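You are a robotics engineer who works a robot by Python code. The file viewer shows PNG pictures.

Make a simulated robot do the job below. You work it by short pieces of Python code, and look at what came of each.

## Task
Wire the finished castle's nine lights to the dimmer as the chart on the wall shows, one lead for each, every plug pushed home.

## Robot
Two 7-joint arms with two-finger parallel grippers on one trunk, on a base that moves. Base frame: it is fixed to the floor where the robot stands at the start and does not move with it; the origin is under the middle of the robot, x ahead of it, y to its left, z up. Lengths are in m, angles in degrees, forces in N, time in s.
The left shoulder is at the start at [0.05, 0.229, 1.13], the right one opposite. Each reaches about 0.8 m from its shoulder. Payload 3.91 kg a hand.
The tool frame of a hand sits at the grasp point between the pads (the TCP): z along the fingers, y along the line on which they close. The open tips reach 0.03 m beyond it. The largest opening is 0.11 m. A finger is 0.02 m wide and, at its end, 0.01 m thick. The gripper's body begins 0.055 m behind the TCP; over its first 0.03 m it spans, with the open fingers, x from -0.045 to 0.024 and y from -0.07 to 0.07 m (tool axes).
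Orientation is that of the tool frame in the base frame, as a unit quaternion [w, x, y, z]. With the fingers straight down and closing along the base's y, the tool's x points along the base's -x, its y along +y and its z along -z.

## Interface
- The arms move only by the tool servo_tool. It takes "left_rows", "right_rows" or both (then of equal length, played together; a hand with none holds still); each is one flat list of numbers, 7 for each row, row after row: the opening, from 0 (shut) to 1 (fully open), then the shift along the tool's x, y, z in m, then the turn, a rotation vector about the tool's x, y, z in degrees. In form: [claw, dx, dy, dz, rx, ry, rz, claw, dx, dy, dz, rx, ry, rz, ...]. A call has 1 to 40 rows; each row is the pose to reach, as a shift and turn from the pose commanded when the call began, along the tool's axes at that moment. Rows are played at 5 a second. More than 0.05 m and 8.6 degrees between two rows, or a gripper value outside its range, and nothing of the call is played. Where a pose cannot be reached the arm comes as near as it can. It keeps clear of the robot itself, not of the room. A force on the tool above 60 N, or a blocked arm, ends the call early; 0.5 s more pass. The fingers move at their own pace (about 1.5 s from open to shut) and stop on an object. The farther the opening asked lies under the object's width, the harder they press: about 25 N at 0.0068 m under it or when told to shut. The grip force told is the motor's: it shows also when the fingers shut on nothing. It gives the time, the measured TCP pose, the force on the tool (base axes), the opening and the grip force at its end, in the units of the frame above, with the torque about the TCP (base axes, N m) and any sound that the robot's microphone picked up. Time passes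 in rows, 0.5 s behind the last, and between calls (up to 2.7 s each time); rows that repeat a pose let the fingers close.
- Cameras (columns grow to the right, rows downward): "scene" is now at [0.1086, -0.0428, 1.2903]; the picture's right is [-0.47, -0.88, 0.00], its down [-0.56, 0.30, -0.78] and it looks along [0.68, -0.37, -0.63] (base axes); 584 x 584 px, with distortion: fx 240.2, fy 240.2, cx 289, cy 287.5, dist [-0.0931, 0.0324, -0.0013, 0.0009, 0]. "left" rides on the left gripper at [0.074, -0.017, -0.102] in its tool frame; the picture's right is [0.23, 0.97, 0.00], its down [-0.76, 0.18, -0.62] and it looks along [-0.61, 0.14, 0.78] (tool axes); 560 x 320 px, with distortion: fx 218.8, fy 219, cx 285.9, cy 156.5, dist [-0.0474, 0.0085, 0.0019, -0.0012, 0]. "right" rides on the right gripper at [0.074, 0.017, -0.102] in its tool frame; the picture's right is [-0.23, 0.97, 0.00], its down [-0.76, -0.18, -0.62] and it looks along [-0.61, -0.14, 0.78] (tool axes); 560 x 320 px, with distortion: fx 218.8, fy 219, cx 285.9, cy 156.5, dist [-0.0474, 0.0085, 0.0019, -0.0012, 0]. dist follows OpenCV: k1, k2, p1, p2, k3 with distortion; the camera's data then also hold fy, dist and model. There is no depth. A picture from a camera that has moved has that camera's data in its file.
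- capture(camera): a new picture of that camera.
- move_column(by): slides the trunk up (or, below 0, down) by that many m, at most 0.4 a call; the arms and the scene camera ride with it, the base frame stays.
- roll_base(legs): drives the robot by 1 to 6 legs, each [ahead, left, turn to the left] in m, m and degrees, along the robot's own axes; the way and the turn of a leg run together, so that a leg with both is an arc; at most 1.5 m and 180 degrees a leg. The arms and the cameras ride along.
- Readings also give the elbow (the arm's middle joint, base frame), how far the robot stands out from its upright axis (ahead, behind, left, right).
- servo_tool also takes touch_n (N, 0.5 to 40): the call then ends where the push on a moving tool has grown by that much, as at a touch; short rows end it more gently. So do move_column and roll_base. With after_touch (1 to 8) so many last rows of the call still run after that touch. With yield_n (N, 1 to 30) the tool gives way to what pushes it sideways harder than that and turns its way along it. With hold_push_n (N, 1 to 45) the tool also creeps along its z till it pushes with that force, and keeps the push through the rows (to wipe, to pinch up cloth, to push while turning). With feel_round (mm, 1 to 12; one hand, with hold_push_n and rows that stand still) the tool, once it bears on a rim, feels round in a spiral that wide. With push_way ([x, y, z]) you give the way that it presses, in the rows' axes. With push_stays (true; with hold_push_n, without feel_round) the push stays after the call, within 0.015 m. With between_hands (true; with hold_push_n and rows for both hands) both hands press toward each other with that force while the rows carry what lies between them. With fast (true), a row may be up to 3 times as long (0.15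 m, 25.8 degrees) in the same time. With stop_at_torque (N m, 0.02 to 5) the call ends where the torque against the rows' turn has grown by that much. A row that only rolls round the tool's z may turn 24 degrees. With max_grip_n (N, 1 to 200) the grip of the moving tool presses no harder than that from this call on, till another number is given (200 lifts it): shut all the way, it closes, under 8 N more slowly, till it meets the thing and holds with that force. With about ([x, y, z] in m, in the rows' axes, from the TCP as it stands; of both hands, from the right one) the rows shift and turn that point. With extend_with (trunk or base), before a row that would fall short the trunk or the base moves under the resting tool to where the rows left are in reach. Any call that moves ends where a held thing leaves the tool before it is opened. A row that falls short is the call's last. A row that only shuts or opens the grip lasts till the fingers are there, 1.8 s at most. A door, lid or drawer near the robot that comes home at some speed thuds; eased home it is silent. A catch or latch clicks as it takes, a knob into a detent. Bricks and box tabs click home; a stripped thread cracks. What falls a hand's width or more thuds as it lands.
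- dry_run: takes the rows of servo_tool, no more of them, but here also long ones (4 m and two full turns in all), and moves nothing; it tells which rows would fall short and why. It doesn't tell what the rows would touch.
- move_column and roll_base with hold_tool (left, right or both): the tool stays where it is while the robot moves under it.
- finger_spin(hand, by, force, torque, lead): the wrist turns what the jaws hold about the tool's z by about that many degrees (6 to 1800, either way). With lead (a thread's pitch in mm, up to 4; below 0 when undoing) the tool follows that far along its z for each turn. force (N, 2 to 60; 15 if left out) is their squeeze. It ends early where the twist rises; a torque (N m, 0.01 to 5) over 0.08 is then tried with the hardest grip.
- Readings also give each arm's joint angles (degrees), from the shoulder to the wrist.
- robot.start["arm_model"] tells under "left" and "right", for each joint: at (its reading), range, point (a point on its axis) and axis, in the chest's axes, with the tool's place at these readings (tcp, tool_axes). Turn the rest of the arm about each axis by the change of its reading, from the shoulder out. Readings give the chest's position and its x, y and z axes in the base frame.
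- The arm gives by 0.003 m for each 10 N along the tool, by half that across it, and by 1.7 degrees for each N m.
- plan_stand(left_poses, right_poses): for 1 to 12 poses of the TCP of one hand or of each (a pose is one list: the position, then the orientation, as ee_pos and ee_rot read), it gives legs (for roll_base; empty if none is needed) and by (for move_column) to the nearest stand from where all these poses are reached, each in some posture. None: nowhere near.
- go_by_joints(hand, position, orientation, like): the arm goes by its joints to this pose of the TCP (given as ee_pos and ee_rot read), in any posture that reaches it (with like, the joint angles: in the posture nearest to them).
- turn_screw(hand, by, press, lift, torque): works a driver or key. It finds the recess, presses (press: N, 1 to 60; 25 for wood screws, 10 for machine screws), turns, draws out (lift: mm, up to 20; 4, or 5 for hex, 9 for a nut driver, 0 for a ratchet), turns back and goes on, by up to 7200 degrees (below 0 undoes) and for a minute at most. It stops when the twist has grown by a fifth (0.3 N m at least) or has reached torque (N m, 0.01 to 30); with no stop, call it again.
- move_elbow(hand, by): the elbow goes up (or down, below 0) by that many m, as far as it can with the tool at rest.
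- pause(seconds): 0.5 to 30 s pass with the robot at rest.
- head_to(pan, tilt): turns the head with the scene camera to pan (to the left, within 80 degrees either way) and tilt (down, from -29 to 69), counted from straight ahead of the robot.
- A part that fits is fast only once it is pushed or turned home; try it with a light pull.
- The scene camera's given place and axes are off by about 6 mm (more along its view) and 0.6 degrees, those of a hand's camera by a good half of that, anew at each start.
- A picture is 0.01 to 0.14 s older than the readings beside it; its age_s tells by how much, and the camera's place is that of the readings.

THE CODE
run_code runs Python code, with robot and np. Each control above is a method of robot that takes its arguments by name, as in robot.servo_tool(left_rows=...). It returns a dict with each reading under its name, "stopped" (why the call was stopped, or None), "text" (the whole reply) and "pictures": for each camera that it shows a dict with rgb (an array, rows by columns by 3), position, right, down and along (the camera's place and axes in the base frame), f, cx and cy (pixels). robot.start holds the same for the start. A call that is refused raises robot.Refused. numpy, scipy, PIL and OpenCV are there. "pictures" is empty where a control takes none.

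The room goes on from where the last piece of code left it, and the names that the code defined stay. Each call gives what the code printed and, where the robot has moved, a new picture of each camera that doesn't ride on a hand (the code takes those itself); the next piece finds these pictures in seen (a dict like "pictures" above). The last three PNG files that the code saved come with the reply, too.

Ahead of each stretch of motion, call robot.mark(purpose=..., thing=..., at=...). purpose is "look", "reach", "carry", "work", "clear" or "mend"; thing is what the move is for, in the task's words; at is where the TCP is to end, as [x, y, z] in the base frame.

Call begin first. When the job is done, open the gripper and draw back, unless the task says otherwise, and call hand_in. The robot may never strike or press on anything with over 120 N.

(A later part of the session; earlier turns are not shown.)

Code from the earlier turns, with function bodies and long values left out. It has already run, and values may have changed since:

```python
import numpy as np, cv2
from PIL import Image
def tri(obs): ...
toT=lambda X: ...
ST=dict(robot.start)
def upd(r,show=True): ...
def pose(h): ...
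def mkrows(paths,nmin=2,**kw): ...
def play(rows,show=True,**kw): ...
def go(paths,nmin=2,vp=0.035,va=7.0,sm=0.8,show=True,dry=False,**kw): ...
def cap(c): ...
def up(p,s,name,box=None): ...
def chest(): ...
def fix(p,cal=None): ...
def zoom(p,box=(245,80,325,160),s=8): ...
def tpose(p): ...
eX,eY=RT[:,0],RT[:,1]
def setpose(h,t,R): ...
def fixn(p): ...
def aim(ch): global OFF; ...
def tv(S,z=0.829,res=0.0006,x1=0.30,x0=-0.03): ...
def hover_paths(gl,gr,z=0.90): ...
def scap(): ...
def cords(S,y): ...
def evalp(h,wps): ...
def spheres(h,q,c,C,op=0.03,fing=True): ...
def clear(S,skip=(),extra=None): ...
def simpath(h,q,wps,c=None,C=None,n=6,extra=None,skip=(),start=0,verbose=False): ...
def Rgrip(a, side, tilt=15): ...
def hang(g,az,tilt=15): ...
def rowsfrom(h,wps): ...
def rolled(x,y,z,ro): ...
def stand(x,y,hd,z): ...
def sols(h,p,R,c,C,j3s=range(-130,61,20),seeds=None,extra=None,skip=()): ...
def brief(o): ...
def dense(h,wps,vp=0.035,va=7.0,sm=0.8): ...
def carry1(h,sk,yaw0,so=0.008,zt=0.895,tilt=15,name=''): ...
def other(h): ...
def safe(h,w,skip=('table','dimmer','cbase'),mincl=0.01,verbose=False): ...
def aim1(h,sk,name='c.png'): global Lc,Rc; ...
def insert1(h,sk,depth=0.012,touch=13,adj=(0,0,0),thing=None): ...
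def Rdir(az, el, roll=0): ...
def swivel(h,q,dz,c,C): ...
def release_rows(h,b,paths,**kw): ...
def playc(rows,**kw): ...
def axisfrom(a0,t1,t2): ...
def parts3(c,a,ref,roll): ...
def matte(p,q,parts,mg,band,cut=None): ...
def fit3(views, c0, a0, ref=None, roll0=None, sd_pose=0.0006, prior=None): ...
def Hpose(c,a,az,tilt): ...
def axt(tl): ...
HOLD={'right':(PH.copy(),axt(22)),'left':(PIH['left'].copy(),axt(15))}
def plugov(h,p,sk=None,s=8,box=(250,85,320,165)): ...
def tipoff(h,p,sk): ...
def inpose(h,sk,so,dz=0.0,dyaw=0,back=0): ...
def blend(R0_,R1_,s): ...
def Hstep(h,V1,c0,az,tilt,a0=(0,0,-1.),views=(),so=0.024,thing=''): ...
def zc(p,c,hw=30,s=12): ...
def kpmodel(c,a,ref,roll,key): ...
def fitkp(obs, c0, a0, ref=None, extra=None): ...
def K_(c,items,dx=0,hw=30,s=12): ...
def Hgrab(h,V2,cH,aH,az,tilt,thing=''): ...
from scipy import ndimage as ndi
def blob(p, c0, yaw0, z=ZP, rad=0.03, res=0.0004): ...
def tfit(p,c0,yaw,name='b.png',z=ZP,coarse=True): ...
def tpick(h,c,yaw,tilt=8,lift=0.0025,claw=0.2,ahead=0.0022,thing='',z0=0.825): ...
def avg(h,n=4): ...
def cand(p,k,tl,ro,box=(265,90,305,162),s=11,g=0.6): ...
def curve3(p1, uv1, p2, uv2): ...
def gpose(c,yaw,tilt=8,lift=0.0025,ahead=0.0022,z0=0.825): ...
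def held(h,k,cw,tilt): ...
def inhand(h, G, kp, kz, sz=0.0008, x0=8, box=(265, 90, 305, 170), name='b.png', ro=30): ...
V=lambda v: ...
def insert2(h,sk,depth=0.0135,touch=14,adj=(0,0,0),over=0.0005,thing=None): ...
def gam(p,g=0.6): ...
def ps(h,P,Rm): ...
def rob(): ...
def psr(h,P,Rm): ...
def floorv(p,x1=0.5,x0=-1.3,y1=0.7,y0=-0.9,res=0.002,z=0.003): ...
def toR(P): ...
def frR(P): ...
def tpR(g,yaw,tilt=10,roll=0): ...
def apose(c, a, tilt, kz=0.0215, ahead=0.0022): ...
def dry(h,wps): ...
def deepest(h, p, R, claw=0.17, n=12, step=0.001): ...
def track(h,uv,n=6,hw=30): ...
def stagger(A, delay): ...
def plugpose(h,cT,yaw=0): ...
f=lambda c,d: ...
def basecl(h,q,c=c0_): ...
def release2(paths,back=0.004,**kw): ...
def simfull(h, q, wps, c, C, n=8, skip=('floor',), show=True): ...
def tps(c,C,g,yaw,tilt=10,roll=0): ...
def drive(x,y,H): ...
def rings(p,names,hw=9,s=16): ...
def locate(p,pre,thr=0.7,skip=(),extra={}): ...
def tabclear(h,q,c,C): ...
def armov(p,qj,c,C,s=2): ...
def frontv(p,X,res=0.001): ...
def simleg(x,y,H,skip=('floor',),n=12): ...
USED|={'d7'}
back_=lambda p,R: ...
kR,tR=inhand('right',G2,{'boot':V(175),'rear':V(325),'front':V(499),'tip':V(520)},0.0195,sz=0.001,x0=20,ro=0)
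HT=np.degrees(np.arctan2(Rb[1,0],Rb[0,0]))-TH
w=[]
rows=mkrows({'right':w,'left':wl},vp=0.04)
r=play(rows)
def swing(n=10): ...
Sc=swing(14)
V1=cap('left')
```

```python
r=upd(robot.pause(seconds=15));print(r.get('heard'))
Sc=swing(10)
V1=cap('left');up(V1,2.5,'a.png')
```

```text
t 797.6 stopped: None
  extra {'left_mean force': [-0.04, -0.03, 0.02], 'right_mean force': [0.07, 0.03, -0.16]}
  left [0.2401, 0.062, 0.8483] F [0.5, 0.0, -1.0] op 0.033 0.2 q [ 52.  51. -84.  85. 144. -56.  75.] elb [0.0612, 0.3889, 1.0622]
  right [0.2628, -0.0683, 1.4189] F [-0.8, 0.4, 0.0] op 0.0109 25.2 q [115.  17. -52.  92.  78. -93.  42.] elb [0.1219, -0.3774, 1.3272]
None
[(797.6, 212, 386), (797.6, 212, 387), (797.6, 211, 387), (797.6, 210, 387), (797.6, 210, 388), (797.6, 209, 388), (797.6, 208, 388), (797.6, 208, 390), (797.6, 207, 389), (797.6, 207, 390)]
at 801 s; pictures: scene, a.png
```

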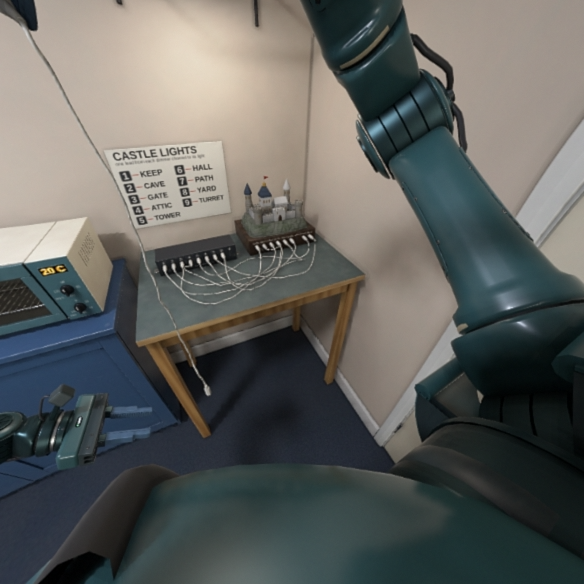

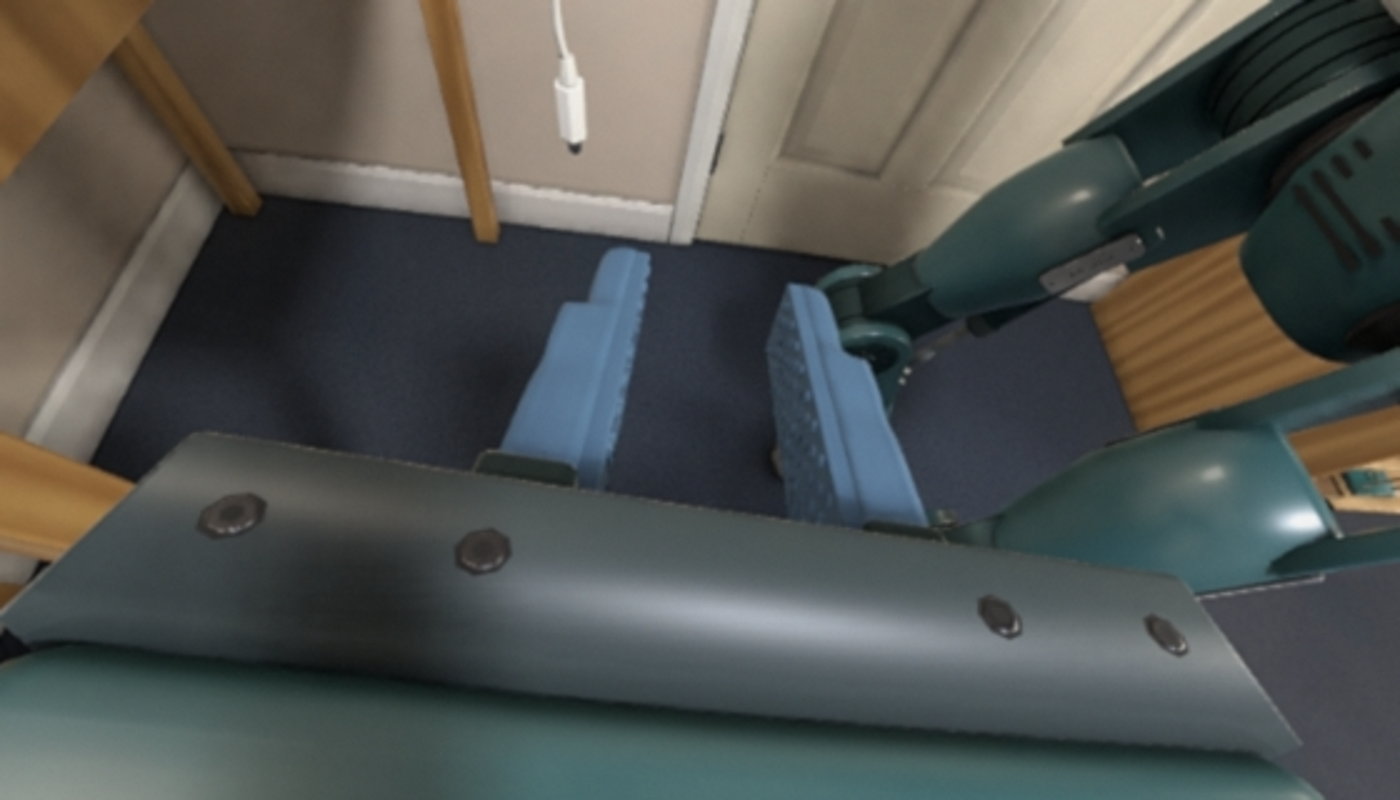

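```python
r=upd(robot.pause(seconds=10),False)
Sc=swing(6)
V1=cap('left');up(V1,2.5,'a.png')
```

```text
[(810.8, 206, 391), (810.8, 206, 391), (810.8, 206, 391), (810.8, 206, 391), (810.8, 206, 391), (810.8, 206, 391)]
at 811 s; pictures: scene, a.png
```

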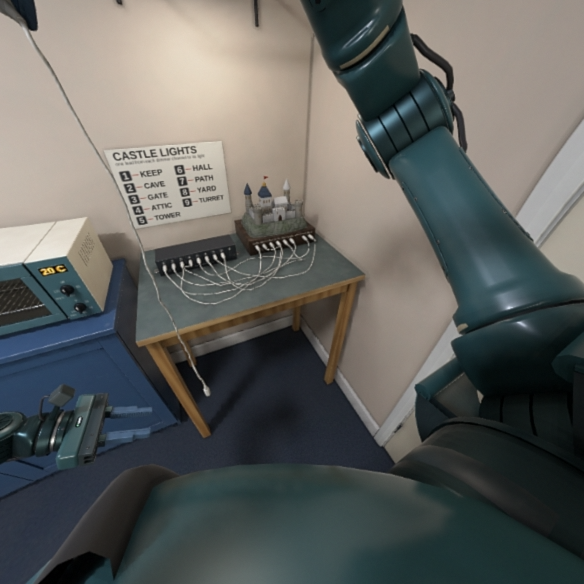

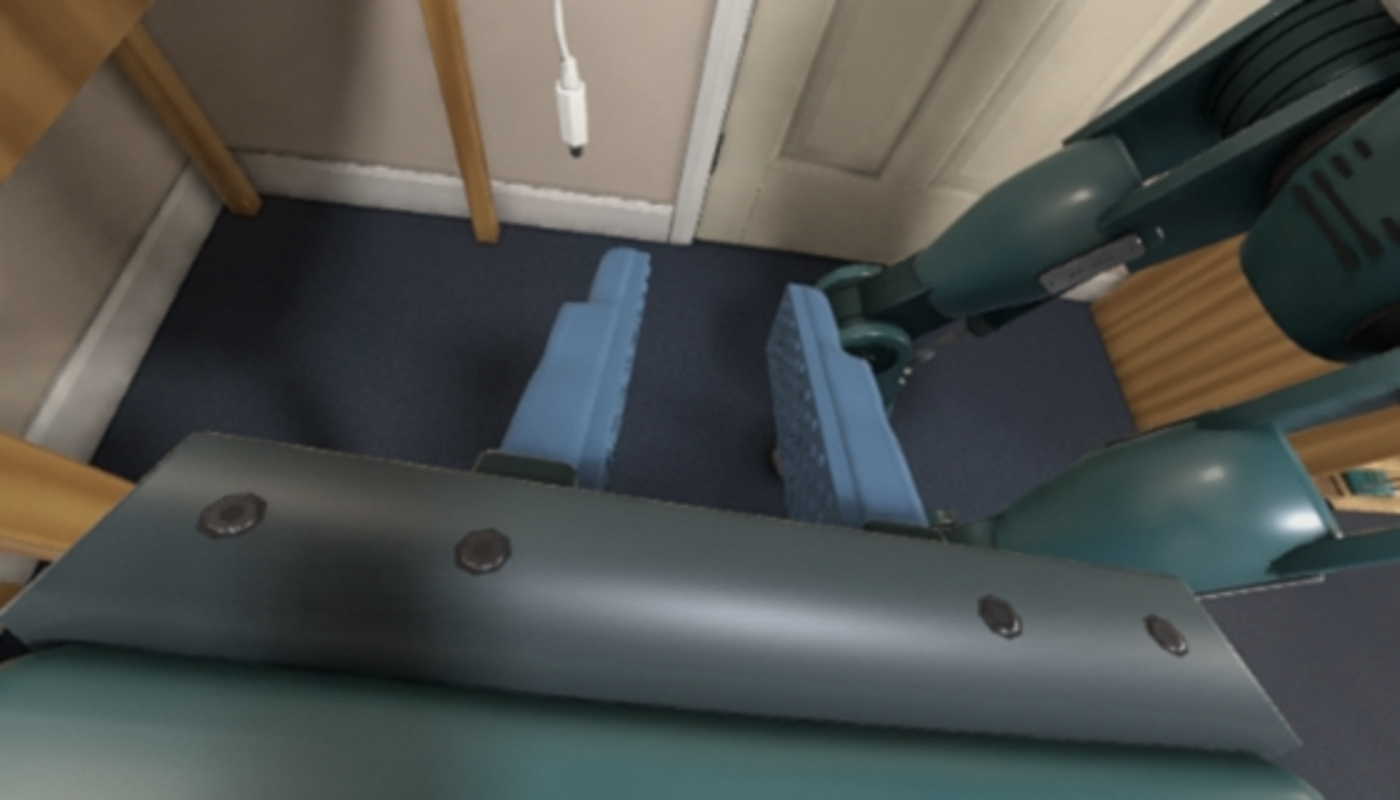

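```python
c0,res=tri([(fixn(V1),228.8,45.8),(fix(Sc),206.5,391)]);print(toR(c0),res)
V2,cH,aH=Hstep('left',V1,c0,HT-100,22,views=[(Sc,fix(Sc),0.5)],thing='free plug of the lead for channel 9')
V2b,out=track('left',(285,112),n=4,hw=26);Sc2=cap('scene')
Image.fromarray(np.hstack([zc(V2b,(285,112),30,12),zc(Sc2,(205,391),30,12)])).save('a.png')
```

```text
[ 0.4434 -0.0074  0.7929] [0.0003, 0.0003]
fit [-0.2064 -0.1547  0.7939] axis [-0.052  0.005 -0.999] roll 28 cost 3.65 offs [[-0.1, -0.1, -0.0], [0.6, 0.5, 0.5]]
left [ 51.  26. -85.  63. 144. -54.  76.] ((19.510872437648857, 5), (0.11478710065910586, 'table:9'))
t 813.1 stopped: None
  extra {"left joints allow a turn about the tool's z of": [260.0, -100.0]}
  left [0.2764, -0.0461, 0.8099] F [0.1, 0.2, -0.3] op 0.033 0.1 q [ 51.  29. -82.  64. 142. -57.  76.] elb [0.1112, 0.2895, 1.0159]
  right [0.2627, -0.0683, 1.4189] F [-0.4, -1.3, 0.1] op 0.0109 24.9 q [115.  17. -52.  92.  78. -93.  42.] elb [0.1219, -0.3774, 1.3272]
fit [-0.2076 -0.1531  0.7943] axis [-0.068  0.054 -0.996] roll 28 cost 7.81 offs [[1.0, -0.7, 0.1], [-1.0, 0.7, -0.1]]
[(np.int64(285), np.int64(122)), (np.int64(285), np.int64(122)), (np.int64(285), np.int64(122)), (np.int64(285), np.int64(122))]
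at 813 s; pictures: scene, c.png, b.png, a.png
```

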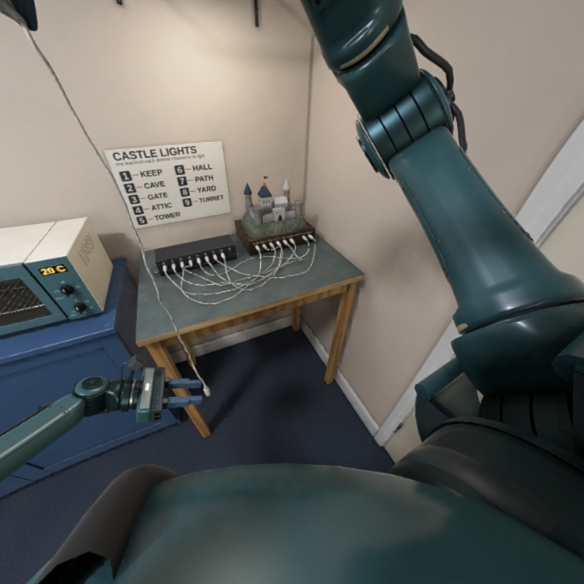

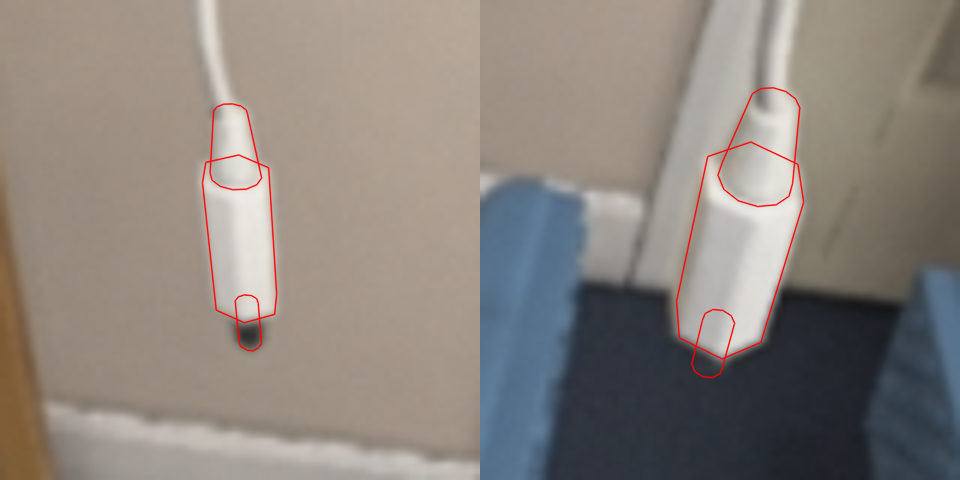

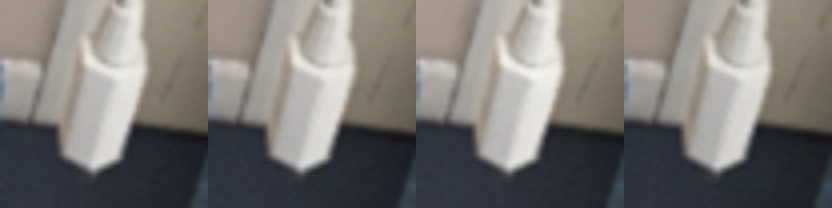

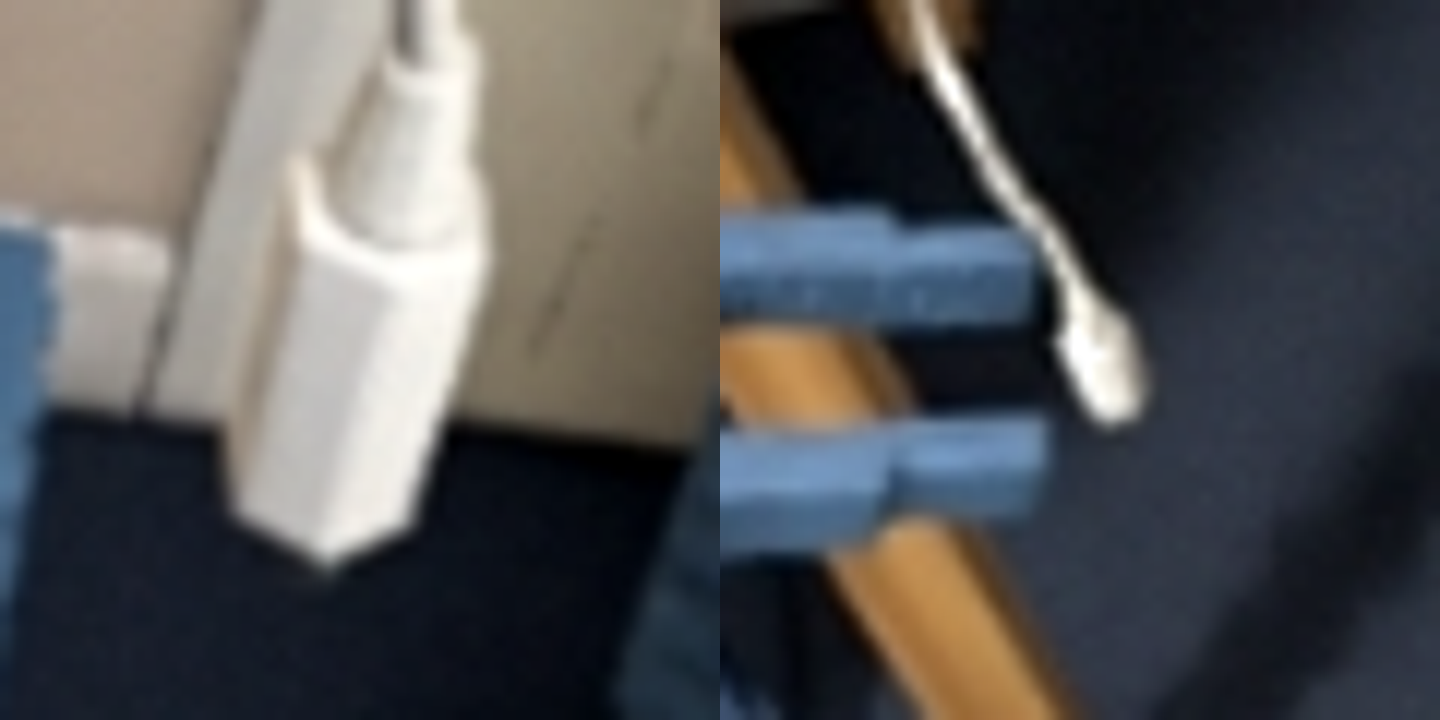

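```python
kp=K_((285,112),[('boot',(430,55)),(('f',0),(327,564)),(('f',-1),(236,513)),(('f',1),(414,523)),(('r',0),(400,275)),(('r',-1),(303,228)),(('r',1),(485,255))])
c4,a4,o4=fitkp([(V2b,fixn(V2b),kp,0.4),(Sc2,fix(Sc2),[('c',(206.4,391.0))],0.6)],cH,aH)
qv=fixn(V2b);d=qv['position']-c4;d/=np.linalg.norm(d);cK=c4+o4[0]+d*0.002;print(toT(cK),toT(cH))
cH2=0.6*cK+0.4*cH;aH2=a4+0.5*aH;aH2/=np.linalg.norm(aH2)
assert np.linalg.norm(cK-cH)<0.004
Hgrab('left',V2b,cH2,aH2,HT-100,22,thing='free plug of the lead for channel 9')
GL=cap('left');Image.fromarray(np.hstack([plugov('left',GL),zoom(GL,(250,85,320,165))])).save('b.png')
```

```text
kp fit [-0.2087 -0.1536  0.7934] axis [-0.076  0.051 -0.996] cost 4.4 sd [0.9 1.1 1.5 0.7 0.4] offs [[-0.2, 0.1, -0.1], [0.2, -0.1, 0.1]]
[-0.2086 -0.1522  0.7947] [-0.2087 -0.1524  0.7942]
t 815.1 stopped: None
  extra {'left_mean force': [0.18, -0.02, -0.01], 'right_mean force': [0.19, 0.06, -0.04], "left joints allow a turn about the tool's z of": [260.0, -100.0]}
  left [0.2716, -0.0696, 0.8057] F [-0.8, 0.7, 0.5] op 0.0109 24.7 q [ 52.  27. -85.  66. 140. -53.  82.] elb [0.1191, 0.2812, 1.0162]
  right [0.2628, -0.0683, 1.4189] F [0.3, 0.3, -0.7] op 0.0109 25.2 q [115.  17. -52.  92.  78. -93.  42.] elb [0.1219, -0.3774, 1.3272]
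in hand by kinematics [-0.0047  0.0011  0.0179] [-0.9264 -0.0007  0.3767]
at 815 s; pictures: scene, c.png, b.png
```

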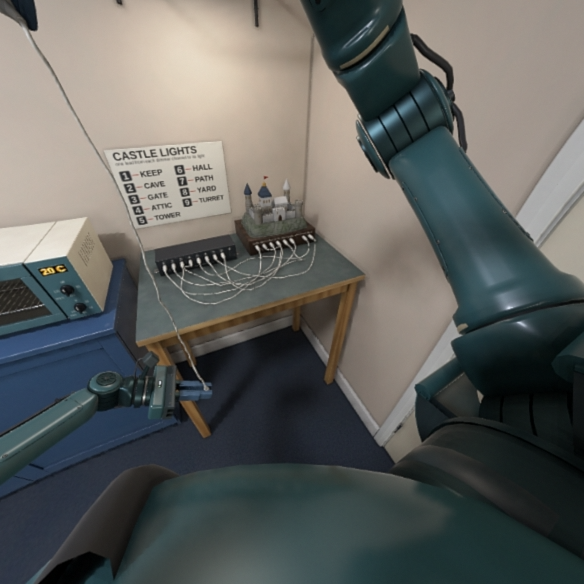

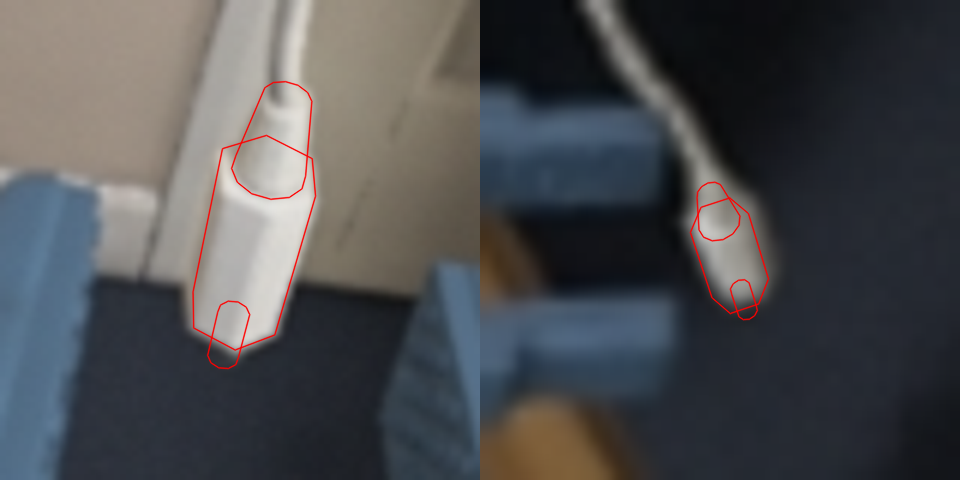

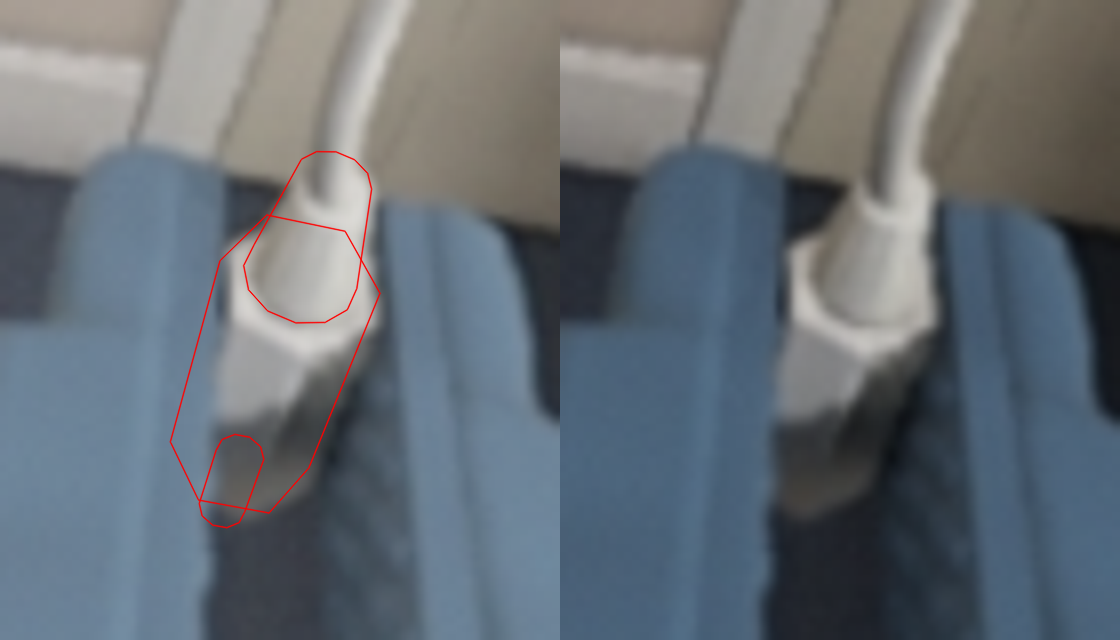

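```python
kL,tL=inhand('left',GL,{'boot':V(192),'rear':V(349),'front':V(518)},0.0178,sz=0.001,x0=23,ro=30);HOLD['left']=(kL,axt(tL))
c,C=chest();sk=('table','dimmer','cbase','apron')
wr=[(*tpR([0.49,-0.12,1.21],15,45),0),(*tpR([0.555,-0.28,0.975],0,tR),0)];wl=[(*tpR([0.50,0.03,0.93],-40,50),0),(*tpR([0.555,-0.02,0.975],0,tL),0)]
wl=[wl[1]]
qr=simfull('right',ST['right_joint angles'],wr,c,C);ql=simfull('left',ST['left_joint angles'],wl,c,C)
for st in [(-0.325,-0.275,0),(-0.325,-0.28,-3),(-0.325,-0.29,-3)]:
  c2,C2=stand(*st,c[2]);print(st,clear(spheres('right',qr,c2,C2)))
  simfull('right',qr,[inpose('right','c7',0.013,0.003),inpose('right','c7',-0.01)],c2,C2,skip=sk+('castle',))
  simfull('left',ql,[inpose('left','d9',0.013,0.003),inpose('left','d9',-0.01)],c2,C2,skip=sk)
A={'right':mkrows({'right':wr})['right'],'left':mkrows({'left':wl})['left']};rows=stagger(A,{'left':4})
pr,Rr_=pose('right');pl,Rl=pose('left')
print([round(float(np.linalg.norm(pr+Rr_@a[1:4]-pl-Rl@b[1:4])),3) for a,b in zip(rows['right'],rows['left'])])
print(robot.dry_run(**{h+'_rows':[float(x) for x in v.ravel()] for h,v in rows.items()})['text'])
```

```text
in hand [-0.0036  0.      0.018 ] tilt 23.0 res [-0.4  0.5 -0.1  0.2] sd [0.7 1.  0.9]
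    [ 94.  40. -60. 117.  69. -94.  56.] margin (20, 6) room (0.172, 'wall:2') base (0.693, 0) step 5
    [ 74.  52. -71.  95.  68. -83.  41.] margin (22, 6) room (0.124, 'wall:2') base (0.611, 17) step 5
    [ 103.    6. -112.   80.   84.  -66.   77.] margin (29, 2) room (0.11, 'table:9') base (0.387, 17) step 9
(-0.325, -0.275, 0) (0.011659553865560016, 'wall:2')
    [ 64.  53. -73.  75.  68. -64.  24.] margin (35, 6) room (0.005, 'wall:2') base (0.564, 17) step 3
    [ 65.  48. -72.  67.  69. -64.  20.] margin (51, 6) room (0.01, 'wall:2') base (0.565, 8) step 1
    [  87.  -10. -116.   52.   81.  -58.   71.] margin (13, 2) room (0.079, 'castle:9') base (0.502, 17) step 5
    [  84.  -13. -115.   41.   83.  -58.   63.] margin (10, 2) room (0.06, 'castle:9') base (0.503, 17) step 2
(-0.325, -0.28, -3) (-0.00584056439773932, 'wall:2')
    [ 65.  47. -73.  72.  67. -65.  23.] margin (35, 6) room (-0.006, 'wall:2') base (0.562, 17) step 4
    [ 67.  42. -73.  64.  68. -64.  19.] margin (50, 6) room (0.014, 'wall:2') base (0.563, 8) step 1
    [  88.   -5. -117.   58.   79.  -58.   75.] margin (18, 2) room (0.079, 'castle:9') base (0.502, 17) step 4
    [  86.   -7. -116.   49.   81.  -57.   68.] margin (16, 2) room (0.06, 'castle:9') base (0.503, 17) step 1
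(-0.325, -0.29, -3) (-0.015840564397739218, 'wall:2')
    [ 65.  46. -73.  73.  66. -65.  24.] margin (35, 6) room (-0.015, 'wall:2') base (0.559, 17) step 4
    [ 67.  42. -73.  65.  67. -65.  20.] margin (50, 6) room (0.006, 'wall:2') base (0.56, 17) step 1
    [  89.   -3. -118.   61.   79.  -58.   76.] margin (20, 2) room (0.079, 'castle:9') base (0.501, 17) step 3
    [  87.   -5. -117.   52.   81.  -57.   69.] margin (18, 2) room (0.06, 'castle:9') base (0.502, 17) step 1
[0.601, 0.578, 0.551, 0.526, 0.497, 0.464, 0.431, 0.4, 0.371, 0.345, 0.321, 0.302, 0.287, 0.278, 0.275, 0.277, 0.276, 0.272, 0.268, 0.265, 0.263, 0.261, 0.26]
every row is in reach
at 815 s; pictures: scene, b.png
```

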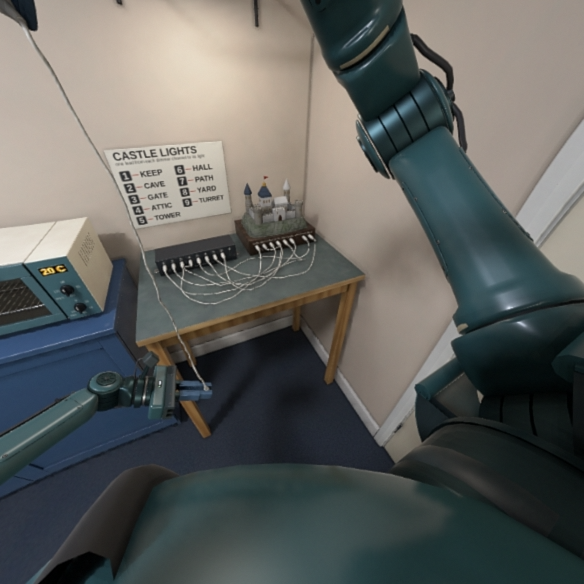

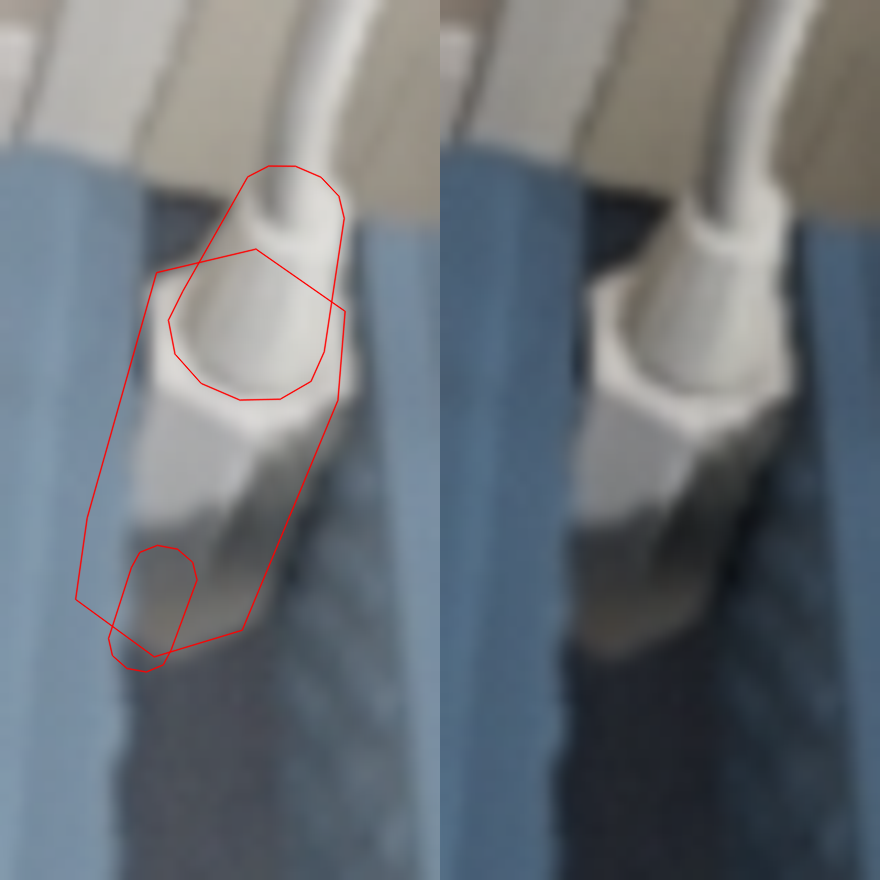

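```python
def trial(st):
    c2,C2=stand(*st,c[2]);back=lambda p,R:(c+C@(C2.T@(p-c2)),C@C2.T@R,0)
    cr=inpose('right','c7',0.035,0.10);cl_=inpose('left','d9',0.035,0.10)
    wr=[(*tpR([0.49,-0.12,1.21],15,45),0),back(*cr)];wl=[back(*cl_)]
    qr,m1,_=simpath('right',ST['right_joint angles'],wr,c,C,n=5);ql,m2,_=simpath('left',ST['left_joint angles'],wl,c,C,n=10)
    k0=clear(spheres('right',qr,c2,C2),sk)[0]
    q2,m3,k1=simpath('right',qr,[inpose('right','c7',0.013,0.003),inpose('right','c7',-0.0135)],c2,C2,n=3,skip=sk+('castle',))
    q3,m4,k2=simpath('left',ql,[inpose('left','d9',0.013,0.003),inpose('left','d9',-0.0135)],c2,C2,n=3,skip=sk)
    print(st,'wall',round(k0,3),round(k1[0],3),'R',q2.round(),'L',q3.round(),'margins',[round(m[0]) for m in(m1,m2,m3,m4)]);return wr,wl
for st in [(-0.325,-0.255,0),(-0.325,-0.255,-5),(-0.33,-0.255,-9),(-0.335,-0.265,-6),(-0.335,-0.27,-10),(-0.32,-0.24,-10),(-0.32,-0.25,-14)]: trial(st)
```

```text
(-0.325, -0.255, 0) wall 0.003 0.008 R [ 65.  48. -71.  64.  70. -63.  16.] L [  82.  -19. -117.   31.   87.  -58.   58.] margins [20, 14, 43, 4]
(-0.325, -0.255, -5) wall 0.012 0.018 R [ 67.  39. -72.  57.  69. -64.  12.] L [  86.  -10. -118.   44.   84.  -57.   67.] margins [20, 21, 42, 13]
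(-0.33, -0.255, -9) wall 0.025 0.032 R [ 70.  30. -72.  47.  70. -64.   7.] L [  87.   -3. -118.   51.   83.  -57.   71.] margins [20, 27, 42, 20]
(-0.335, -0.265, -6) wall 0.013 0.02 R [ 69.  34. -72.  52.  69. -64.  11.] L [  86.   -7. -117.   45.   84.  -57.   66.] margins [20, 24, 42, 16]
(-0.335, -0.27, -10) wall 0.019 0.027 R [ 71.  26. -73.  44.  69. -64.   8.] L [  88.    1. -118.   55.   81.  -57.   72.] margins [20, 31, 42, 24]
(-0.32, -0.24, -10) wall 0.033 0.04 R [ 70.  30. -72.  48.  70. -64.   6.] L [  88.   -4. -119.   52.   83.  -58.   74.] margins [20, 26, 43, 19]
(-0.32, -0.25, -14) wall 0.036 0.044 R [ 71.  22. -73.  40.  70. -63.   3.] L [  90.    5. -120.   62.   80.  -58.   80.] margins [20, 31, 38, 27]
at 815 s; pictures: none, as the robot has not moved
```

```python
st=(-0.32,-0.245,-11);wr,wl=trial(st)
simfull('right',ST['right_joint angles'],wr,c,C);simfull('left',ST['left_joint angles'],wl,c,C,n=16);print([toT(x[-1][0]).round(3) for x in(wr,wl)])
safe('left',wl,skip=(),mincl=0.04)
A={'right':mkrows({'right':wr})['right'],'left':mkrows({'left':wl})['left']};rows=stagger(A,{'left':4})
pr,Rr_=pose('right');pl,Rl=pose('left');D=[round(float(np.linalg.norm(pr+Rr_@a[1:4]-pl-Rl@b[1:4])),3) for a,b in zip(rows['right'],rows['left'])];print(D);assert min(D)>0.22
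robot.mark(purpose='carry',thing='lead for channel 9 (TURRET)',at=list(inpose('right','c7',0.035,0.10)[0]))
playc(rows)
assert simleg(*st,skip=('floor','castle'))>0.018;simleg(*st)
r=drive(*st)
Lc=cap('left');Rc=cap('right');up(gam(Lc),2.5,'a.png');up(gam(Rc),2.5,'b.png')
```

```text
(-0.32, -0.245, -11) wall 0.032 0.039 R [ 70.  28. -72.  46.  70. -64.   6.] L [  88.   -1. -119.   55.   82.  -58.   76.] margins [20, 28, 42, 22]
    [ 94.  40. -60. 117.  69. -94.  56.] margin (20, 6) room (0.172, 'wall:2') base (0.693, 0) step 5
    [ 75.  42. -71.  72.  71. -76.  17.] margin (24, 6) room (0.129, 'table:14') base (0.634, 17) step 10
    [ 102.    5. -115.   76.   84.  -67.   85.] margin (28, 5) room (0.108, 'table:9') base (0.375, 17) step 4
[array([-0.013, -0.428,  0.98 ]), array([-0.09 , -0.14 ,  0.978])]
left [ 103.    5. -116.   76.   85.  -66.   85.] ((27.92134881006101, 2), (0.107922751653062, 'table:9'))
[0.601, 0.577, 0.55, 0.525, 0.495, 0.463, 0.43, 0.401, 0.374, 0.35, 0.33, 0.313, 0.301, 0.294, 0.293, 0.297, 0.305, 0.307, 0.304, 0.301, 0.299, 0.298]
t 820.0 stopped: None
  extra {"left joints allow a turn about the tool's z of": [250.0, -90.0], "right joints allow a turn about the tool's z of": [160.0, -190.0]}
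  left [0.3848, -0.0842, 0.9762] F [0.5, 0.4, -0.7] op 0.0108 25.6 q [ 103.    5. -116.   77.   84.  -66.   86.] elb [0.1903, 0.165, 1.2498]
  right [0.429, -0.3784, 0.9815] F [0.2, 0.4, -0.5] op 0.0109 25.0 q [ 76.  42. -71.  73.  71. -76.  17.] elb [0.0848, -0.4917, 1.137]
{'left': (0.086, 'dimmer:14', np.float64(1.0)), 'right': (0.032, 'wall:2', np.float64(1.0)), 'base': (0.083, 'legL:0', np.float64(1.0))}
{'left': (0.086, 'dimmer:14', np.float64(1.0)), 'right': (0.032, 'wall:2', np.float64(1.0)), 'base': (0.083, 'legL:0', np.float64(1.0))}
t 822.6 stopped: None
  left [0.6837, -0.3414, 0.9777] F [0.6, 0.8, -0.8] op 0.0108 24.6 q [ 103.    5. -116.   77.   84.  -66.   86.] elb [0.5605, -0.0527, 1.2479]
  right [0.6506, -0.6372, 0.9807] F [1.0, -0.1, -0.1] op 0.0109 24.3 q [ 76.  42. -71.  72.  71. -76.  17.] elb [0.2854, -0.6601, 1.1375]
leg [  0.334  -0.049 -14.527] now [-0.317 -0.244] -11.5 None
at 823 s; pictures: scene, a.png, b.png
```

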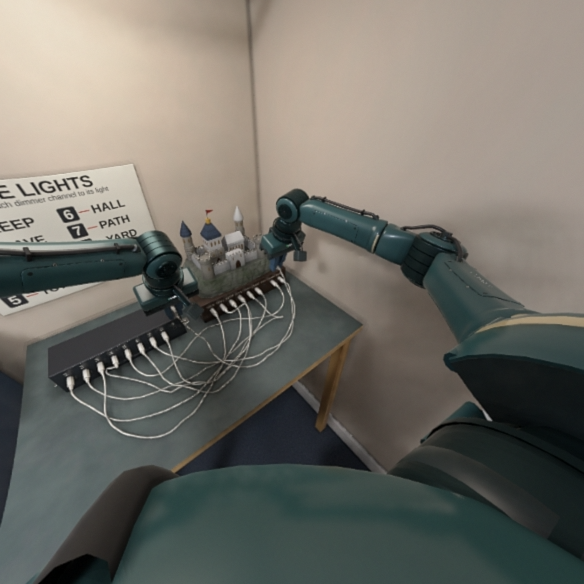

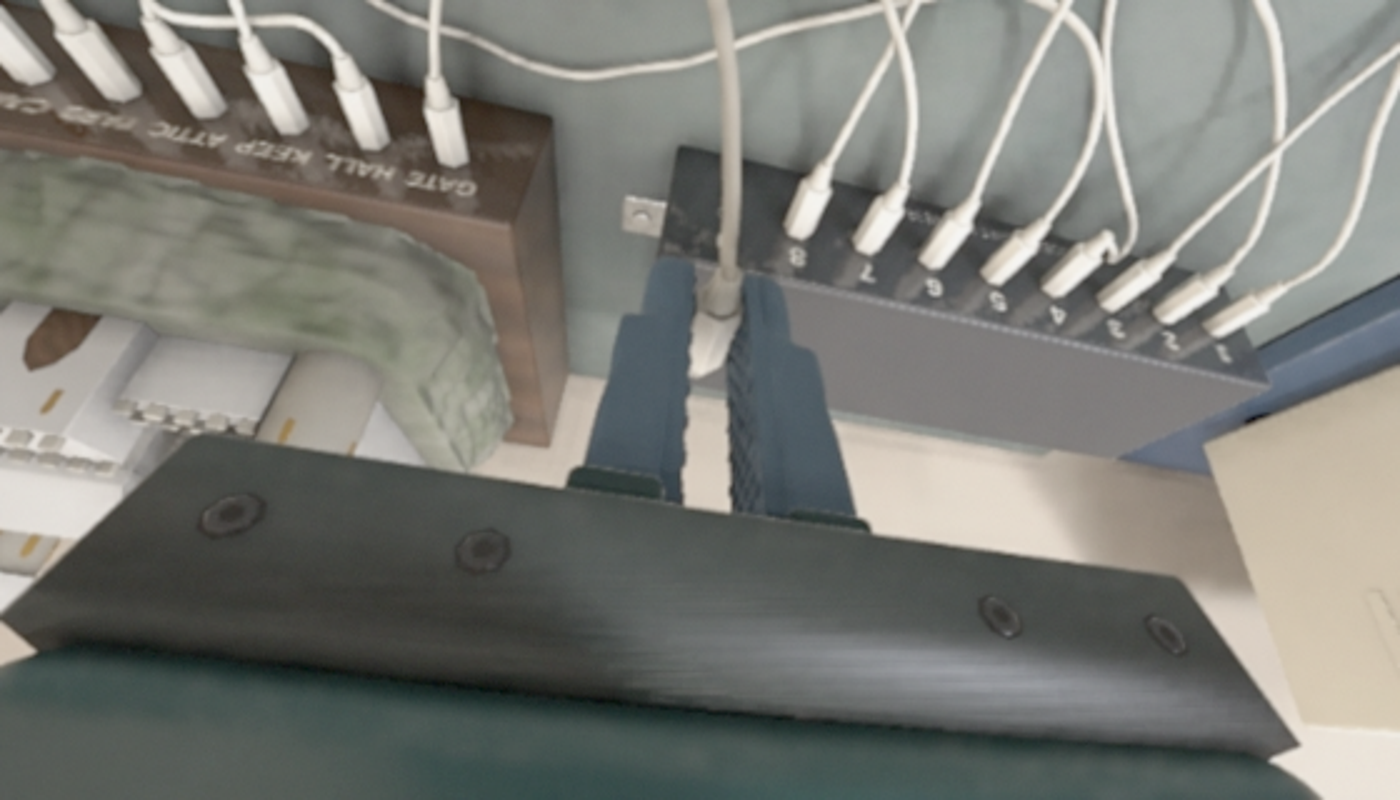

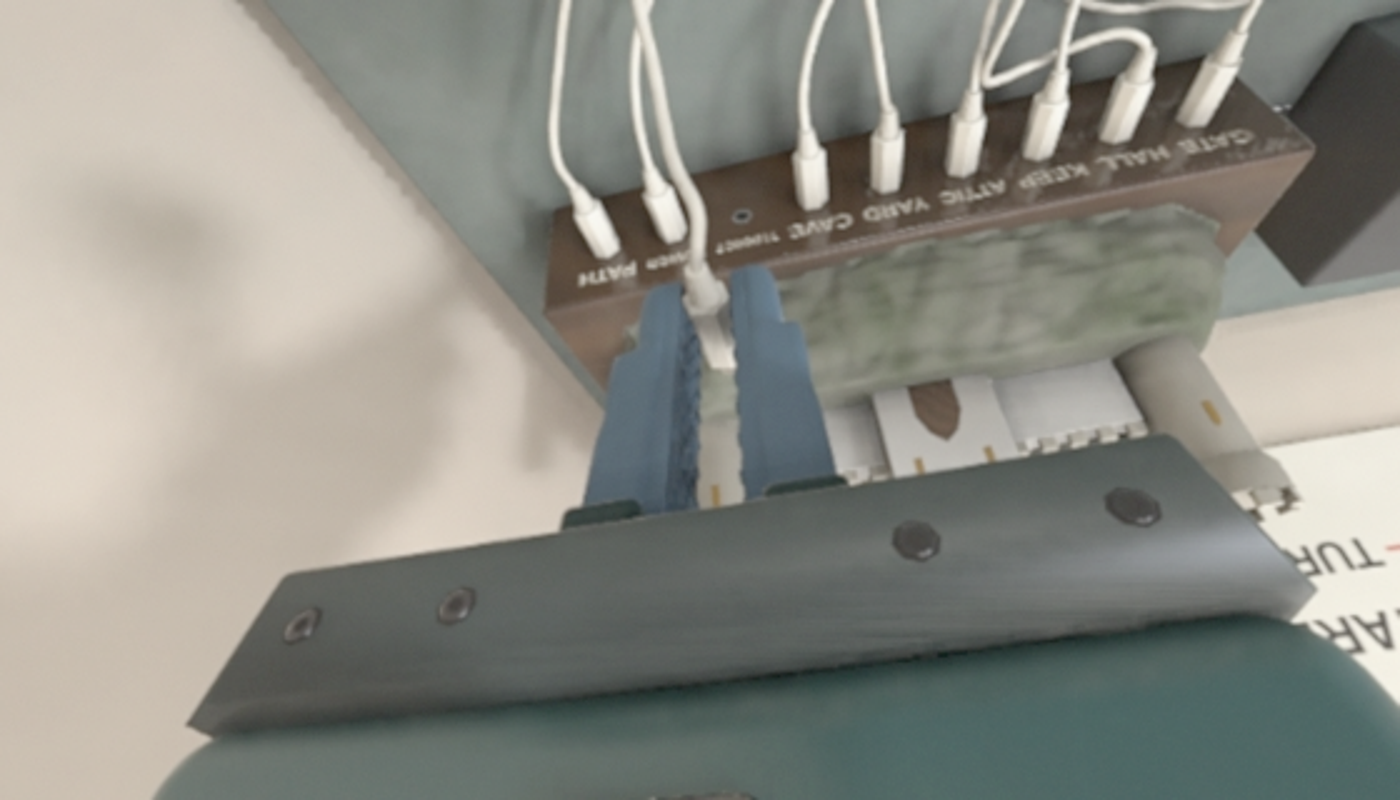

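```python
def sh(w,d): return (w[0]+eY*d,w[1])
wl=[(*sh(inpose('left','d9',0.024,0.035),-0.002),0),(*sh(inpose('left','d9',0.015,0.002),-0.0025),0,0.012)]
wr=[(*sh(inpose('right','c7',0.024,0.035),0.002),0),(*sh(inpose('right','c7',0.015,0.002),0.0025),0,0.012)]
safe('left',wl+[inpose('left','d9',-0.011)],skip=sk);safe('right',wr+[inpose('right','c7',-0.011)],skip=sk+('castle',))
go({'left':wl+[(*inpose('left','d9',-0.0135),0)],'right':wr+[(*inpose('right','c7',-0.0135),0)]},dry=True)
robot.mark(purpose='carry',thing='lead for channel 9 (TURRET)',at=list(wr[-1][0]))
go({'left':wl,'right':wr})
Lc=avg('left',4);Rc=avg('right',4);print(locate(Lc,'d',skip=USED),locate(Rc,'c',skip=USED))
Image.fromarray(np.hstack([rings(Lc,['d9']),rings(Rc,['c7'])])).resize((1152,576),Image.BICUBIC).save('b.png')
Image.fromarray(np.hstack([plugov('left',Lc,'d9'),plugov('right',Rc,'c7')])).save('c.png')
Image.fromarray(np.vstack([np.array(Image.fromarray(gam(p)['rgb']).resize((1120,640),Image.BICUBIC)) for p in(Lc,Rc)])).save('a.png')
for h,p,s in(('left',Lc,'d9'),('right',Rc,'c7')):
    OFF[h]=tipoff(h,p,s)[0];setpose(h,*tpose(p));print(h,OFF[h]*1000)
```

```text
left [  90.    1. -120.   60.   81.  -57.   79.] ((23.95028602430906, 2), (0.059126296301289884, 'castle:9'))
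right [ 70.  29. -73.  49.  70. -64.   8.] ((40.21128757171756, 6), (0.02756893075812157, 'wall:2'))
DRY 8 every row is in reach
t 824.5 stopped: None
  extra {"left joints allow a turn about the tool's z of": [250.0, -90.0], "right joints allow a turn about the tool's z of": [160.0, -180.0]}
  left [0.7041, -0.3358, 0.8784] F [0.2, -0.3, -0.5] op 0.0108 24.7 q [  92.    2. -122.   67.   79.  -58.   86.] elb [0.5655, -0.0669, 1.1937]
  right [0.67, -0.6278, 0.8824] F [0.5, -0.2, 0.1] op 0.0109 25.2 q [ 67.  35. -73.  61.  67. -65.  14.] elb [0.3047, -0.6314, 1.0964]
([], array([0., 0., 0.]), 0) ([], array([0., 0., 0.]), 0)
left [13.4908  1.3088 -0.8593]
right [15.1838 -2.7154 -2.1265]
at 824 s; pictures: scene, b.png, c.png, a.png
```

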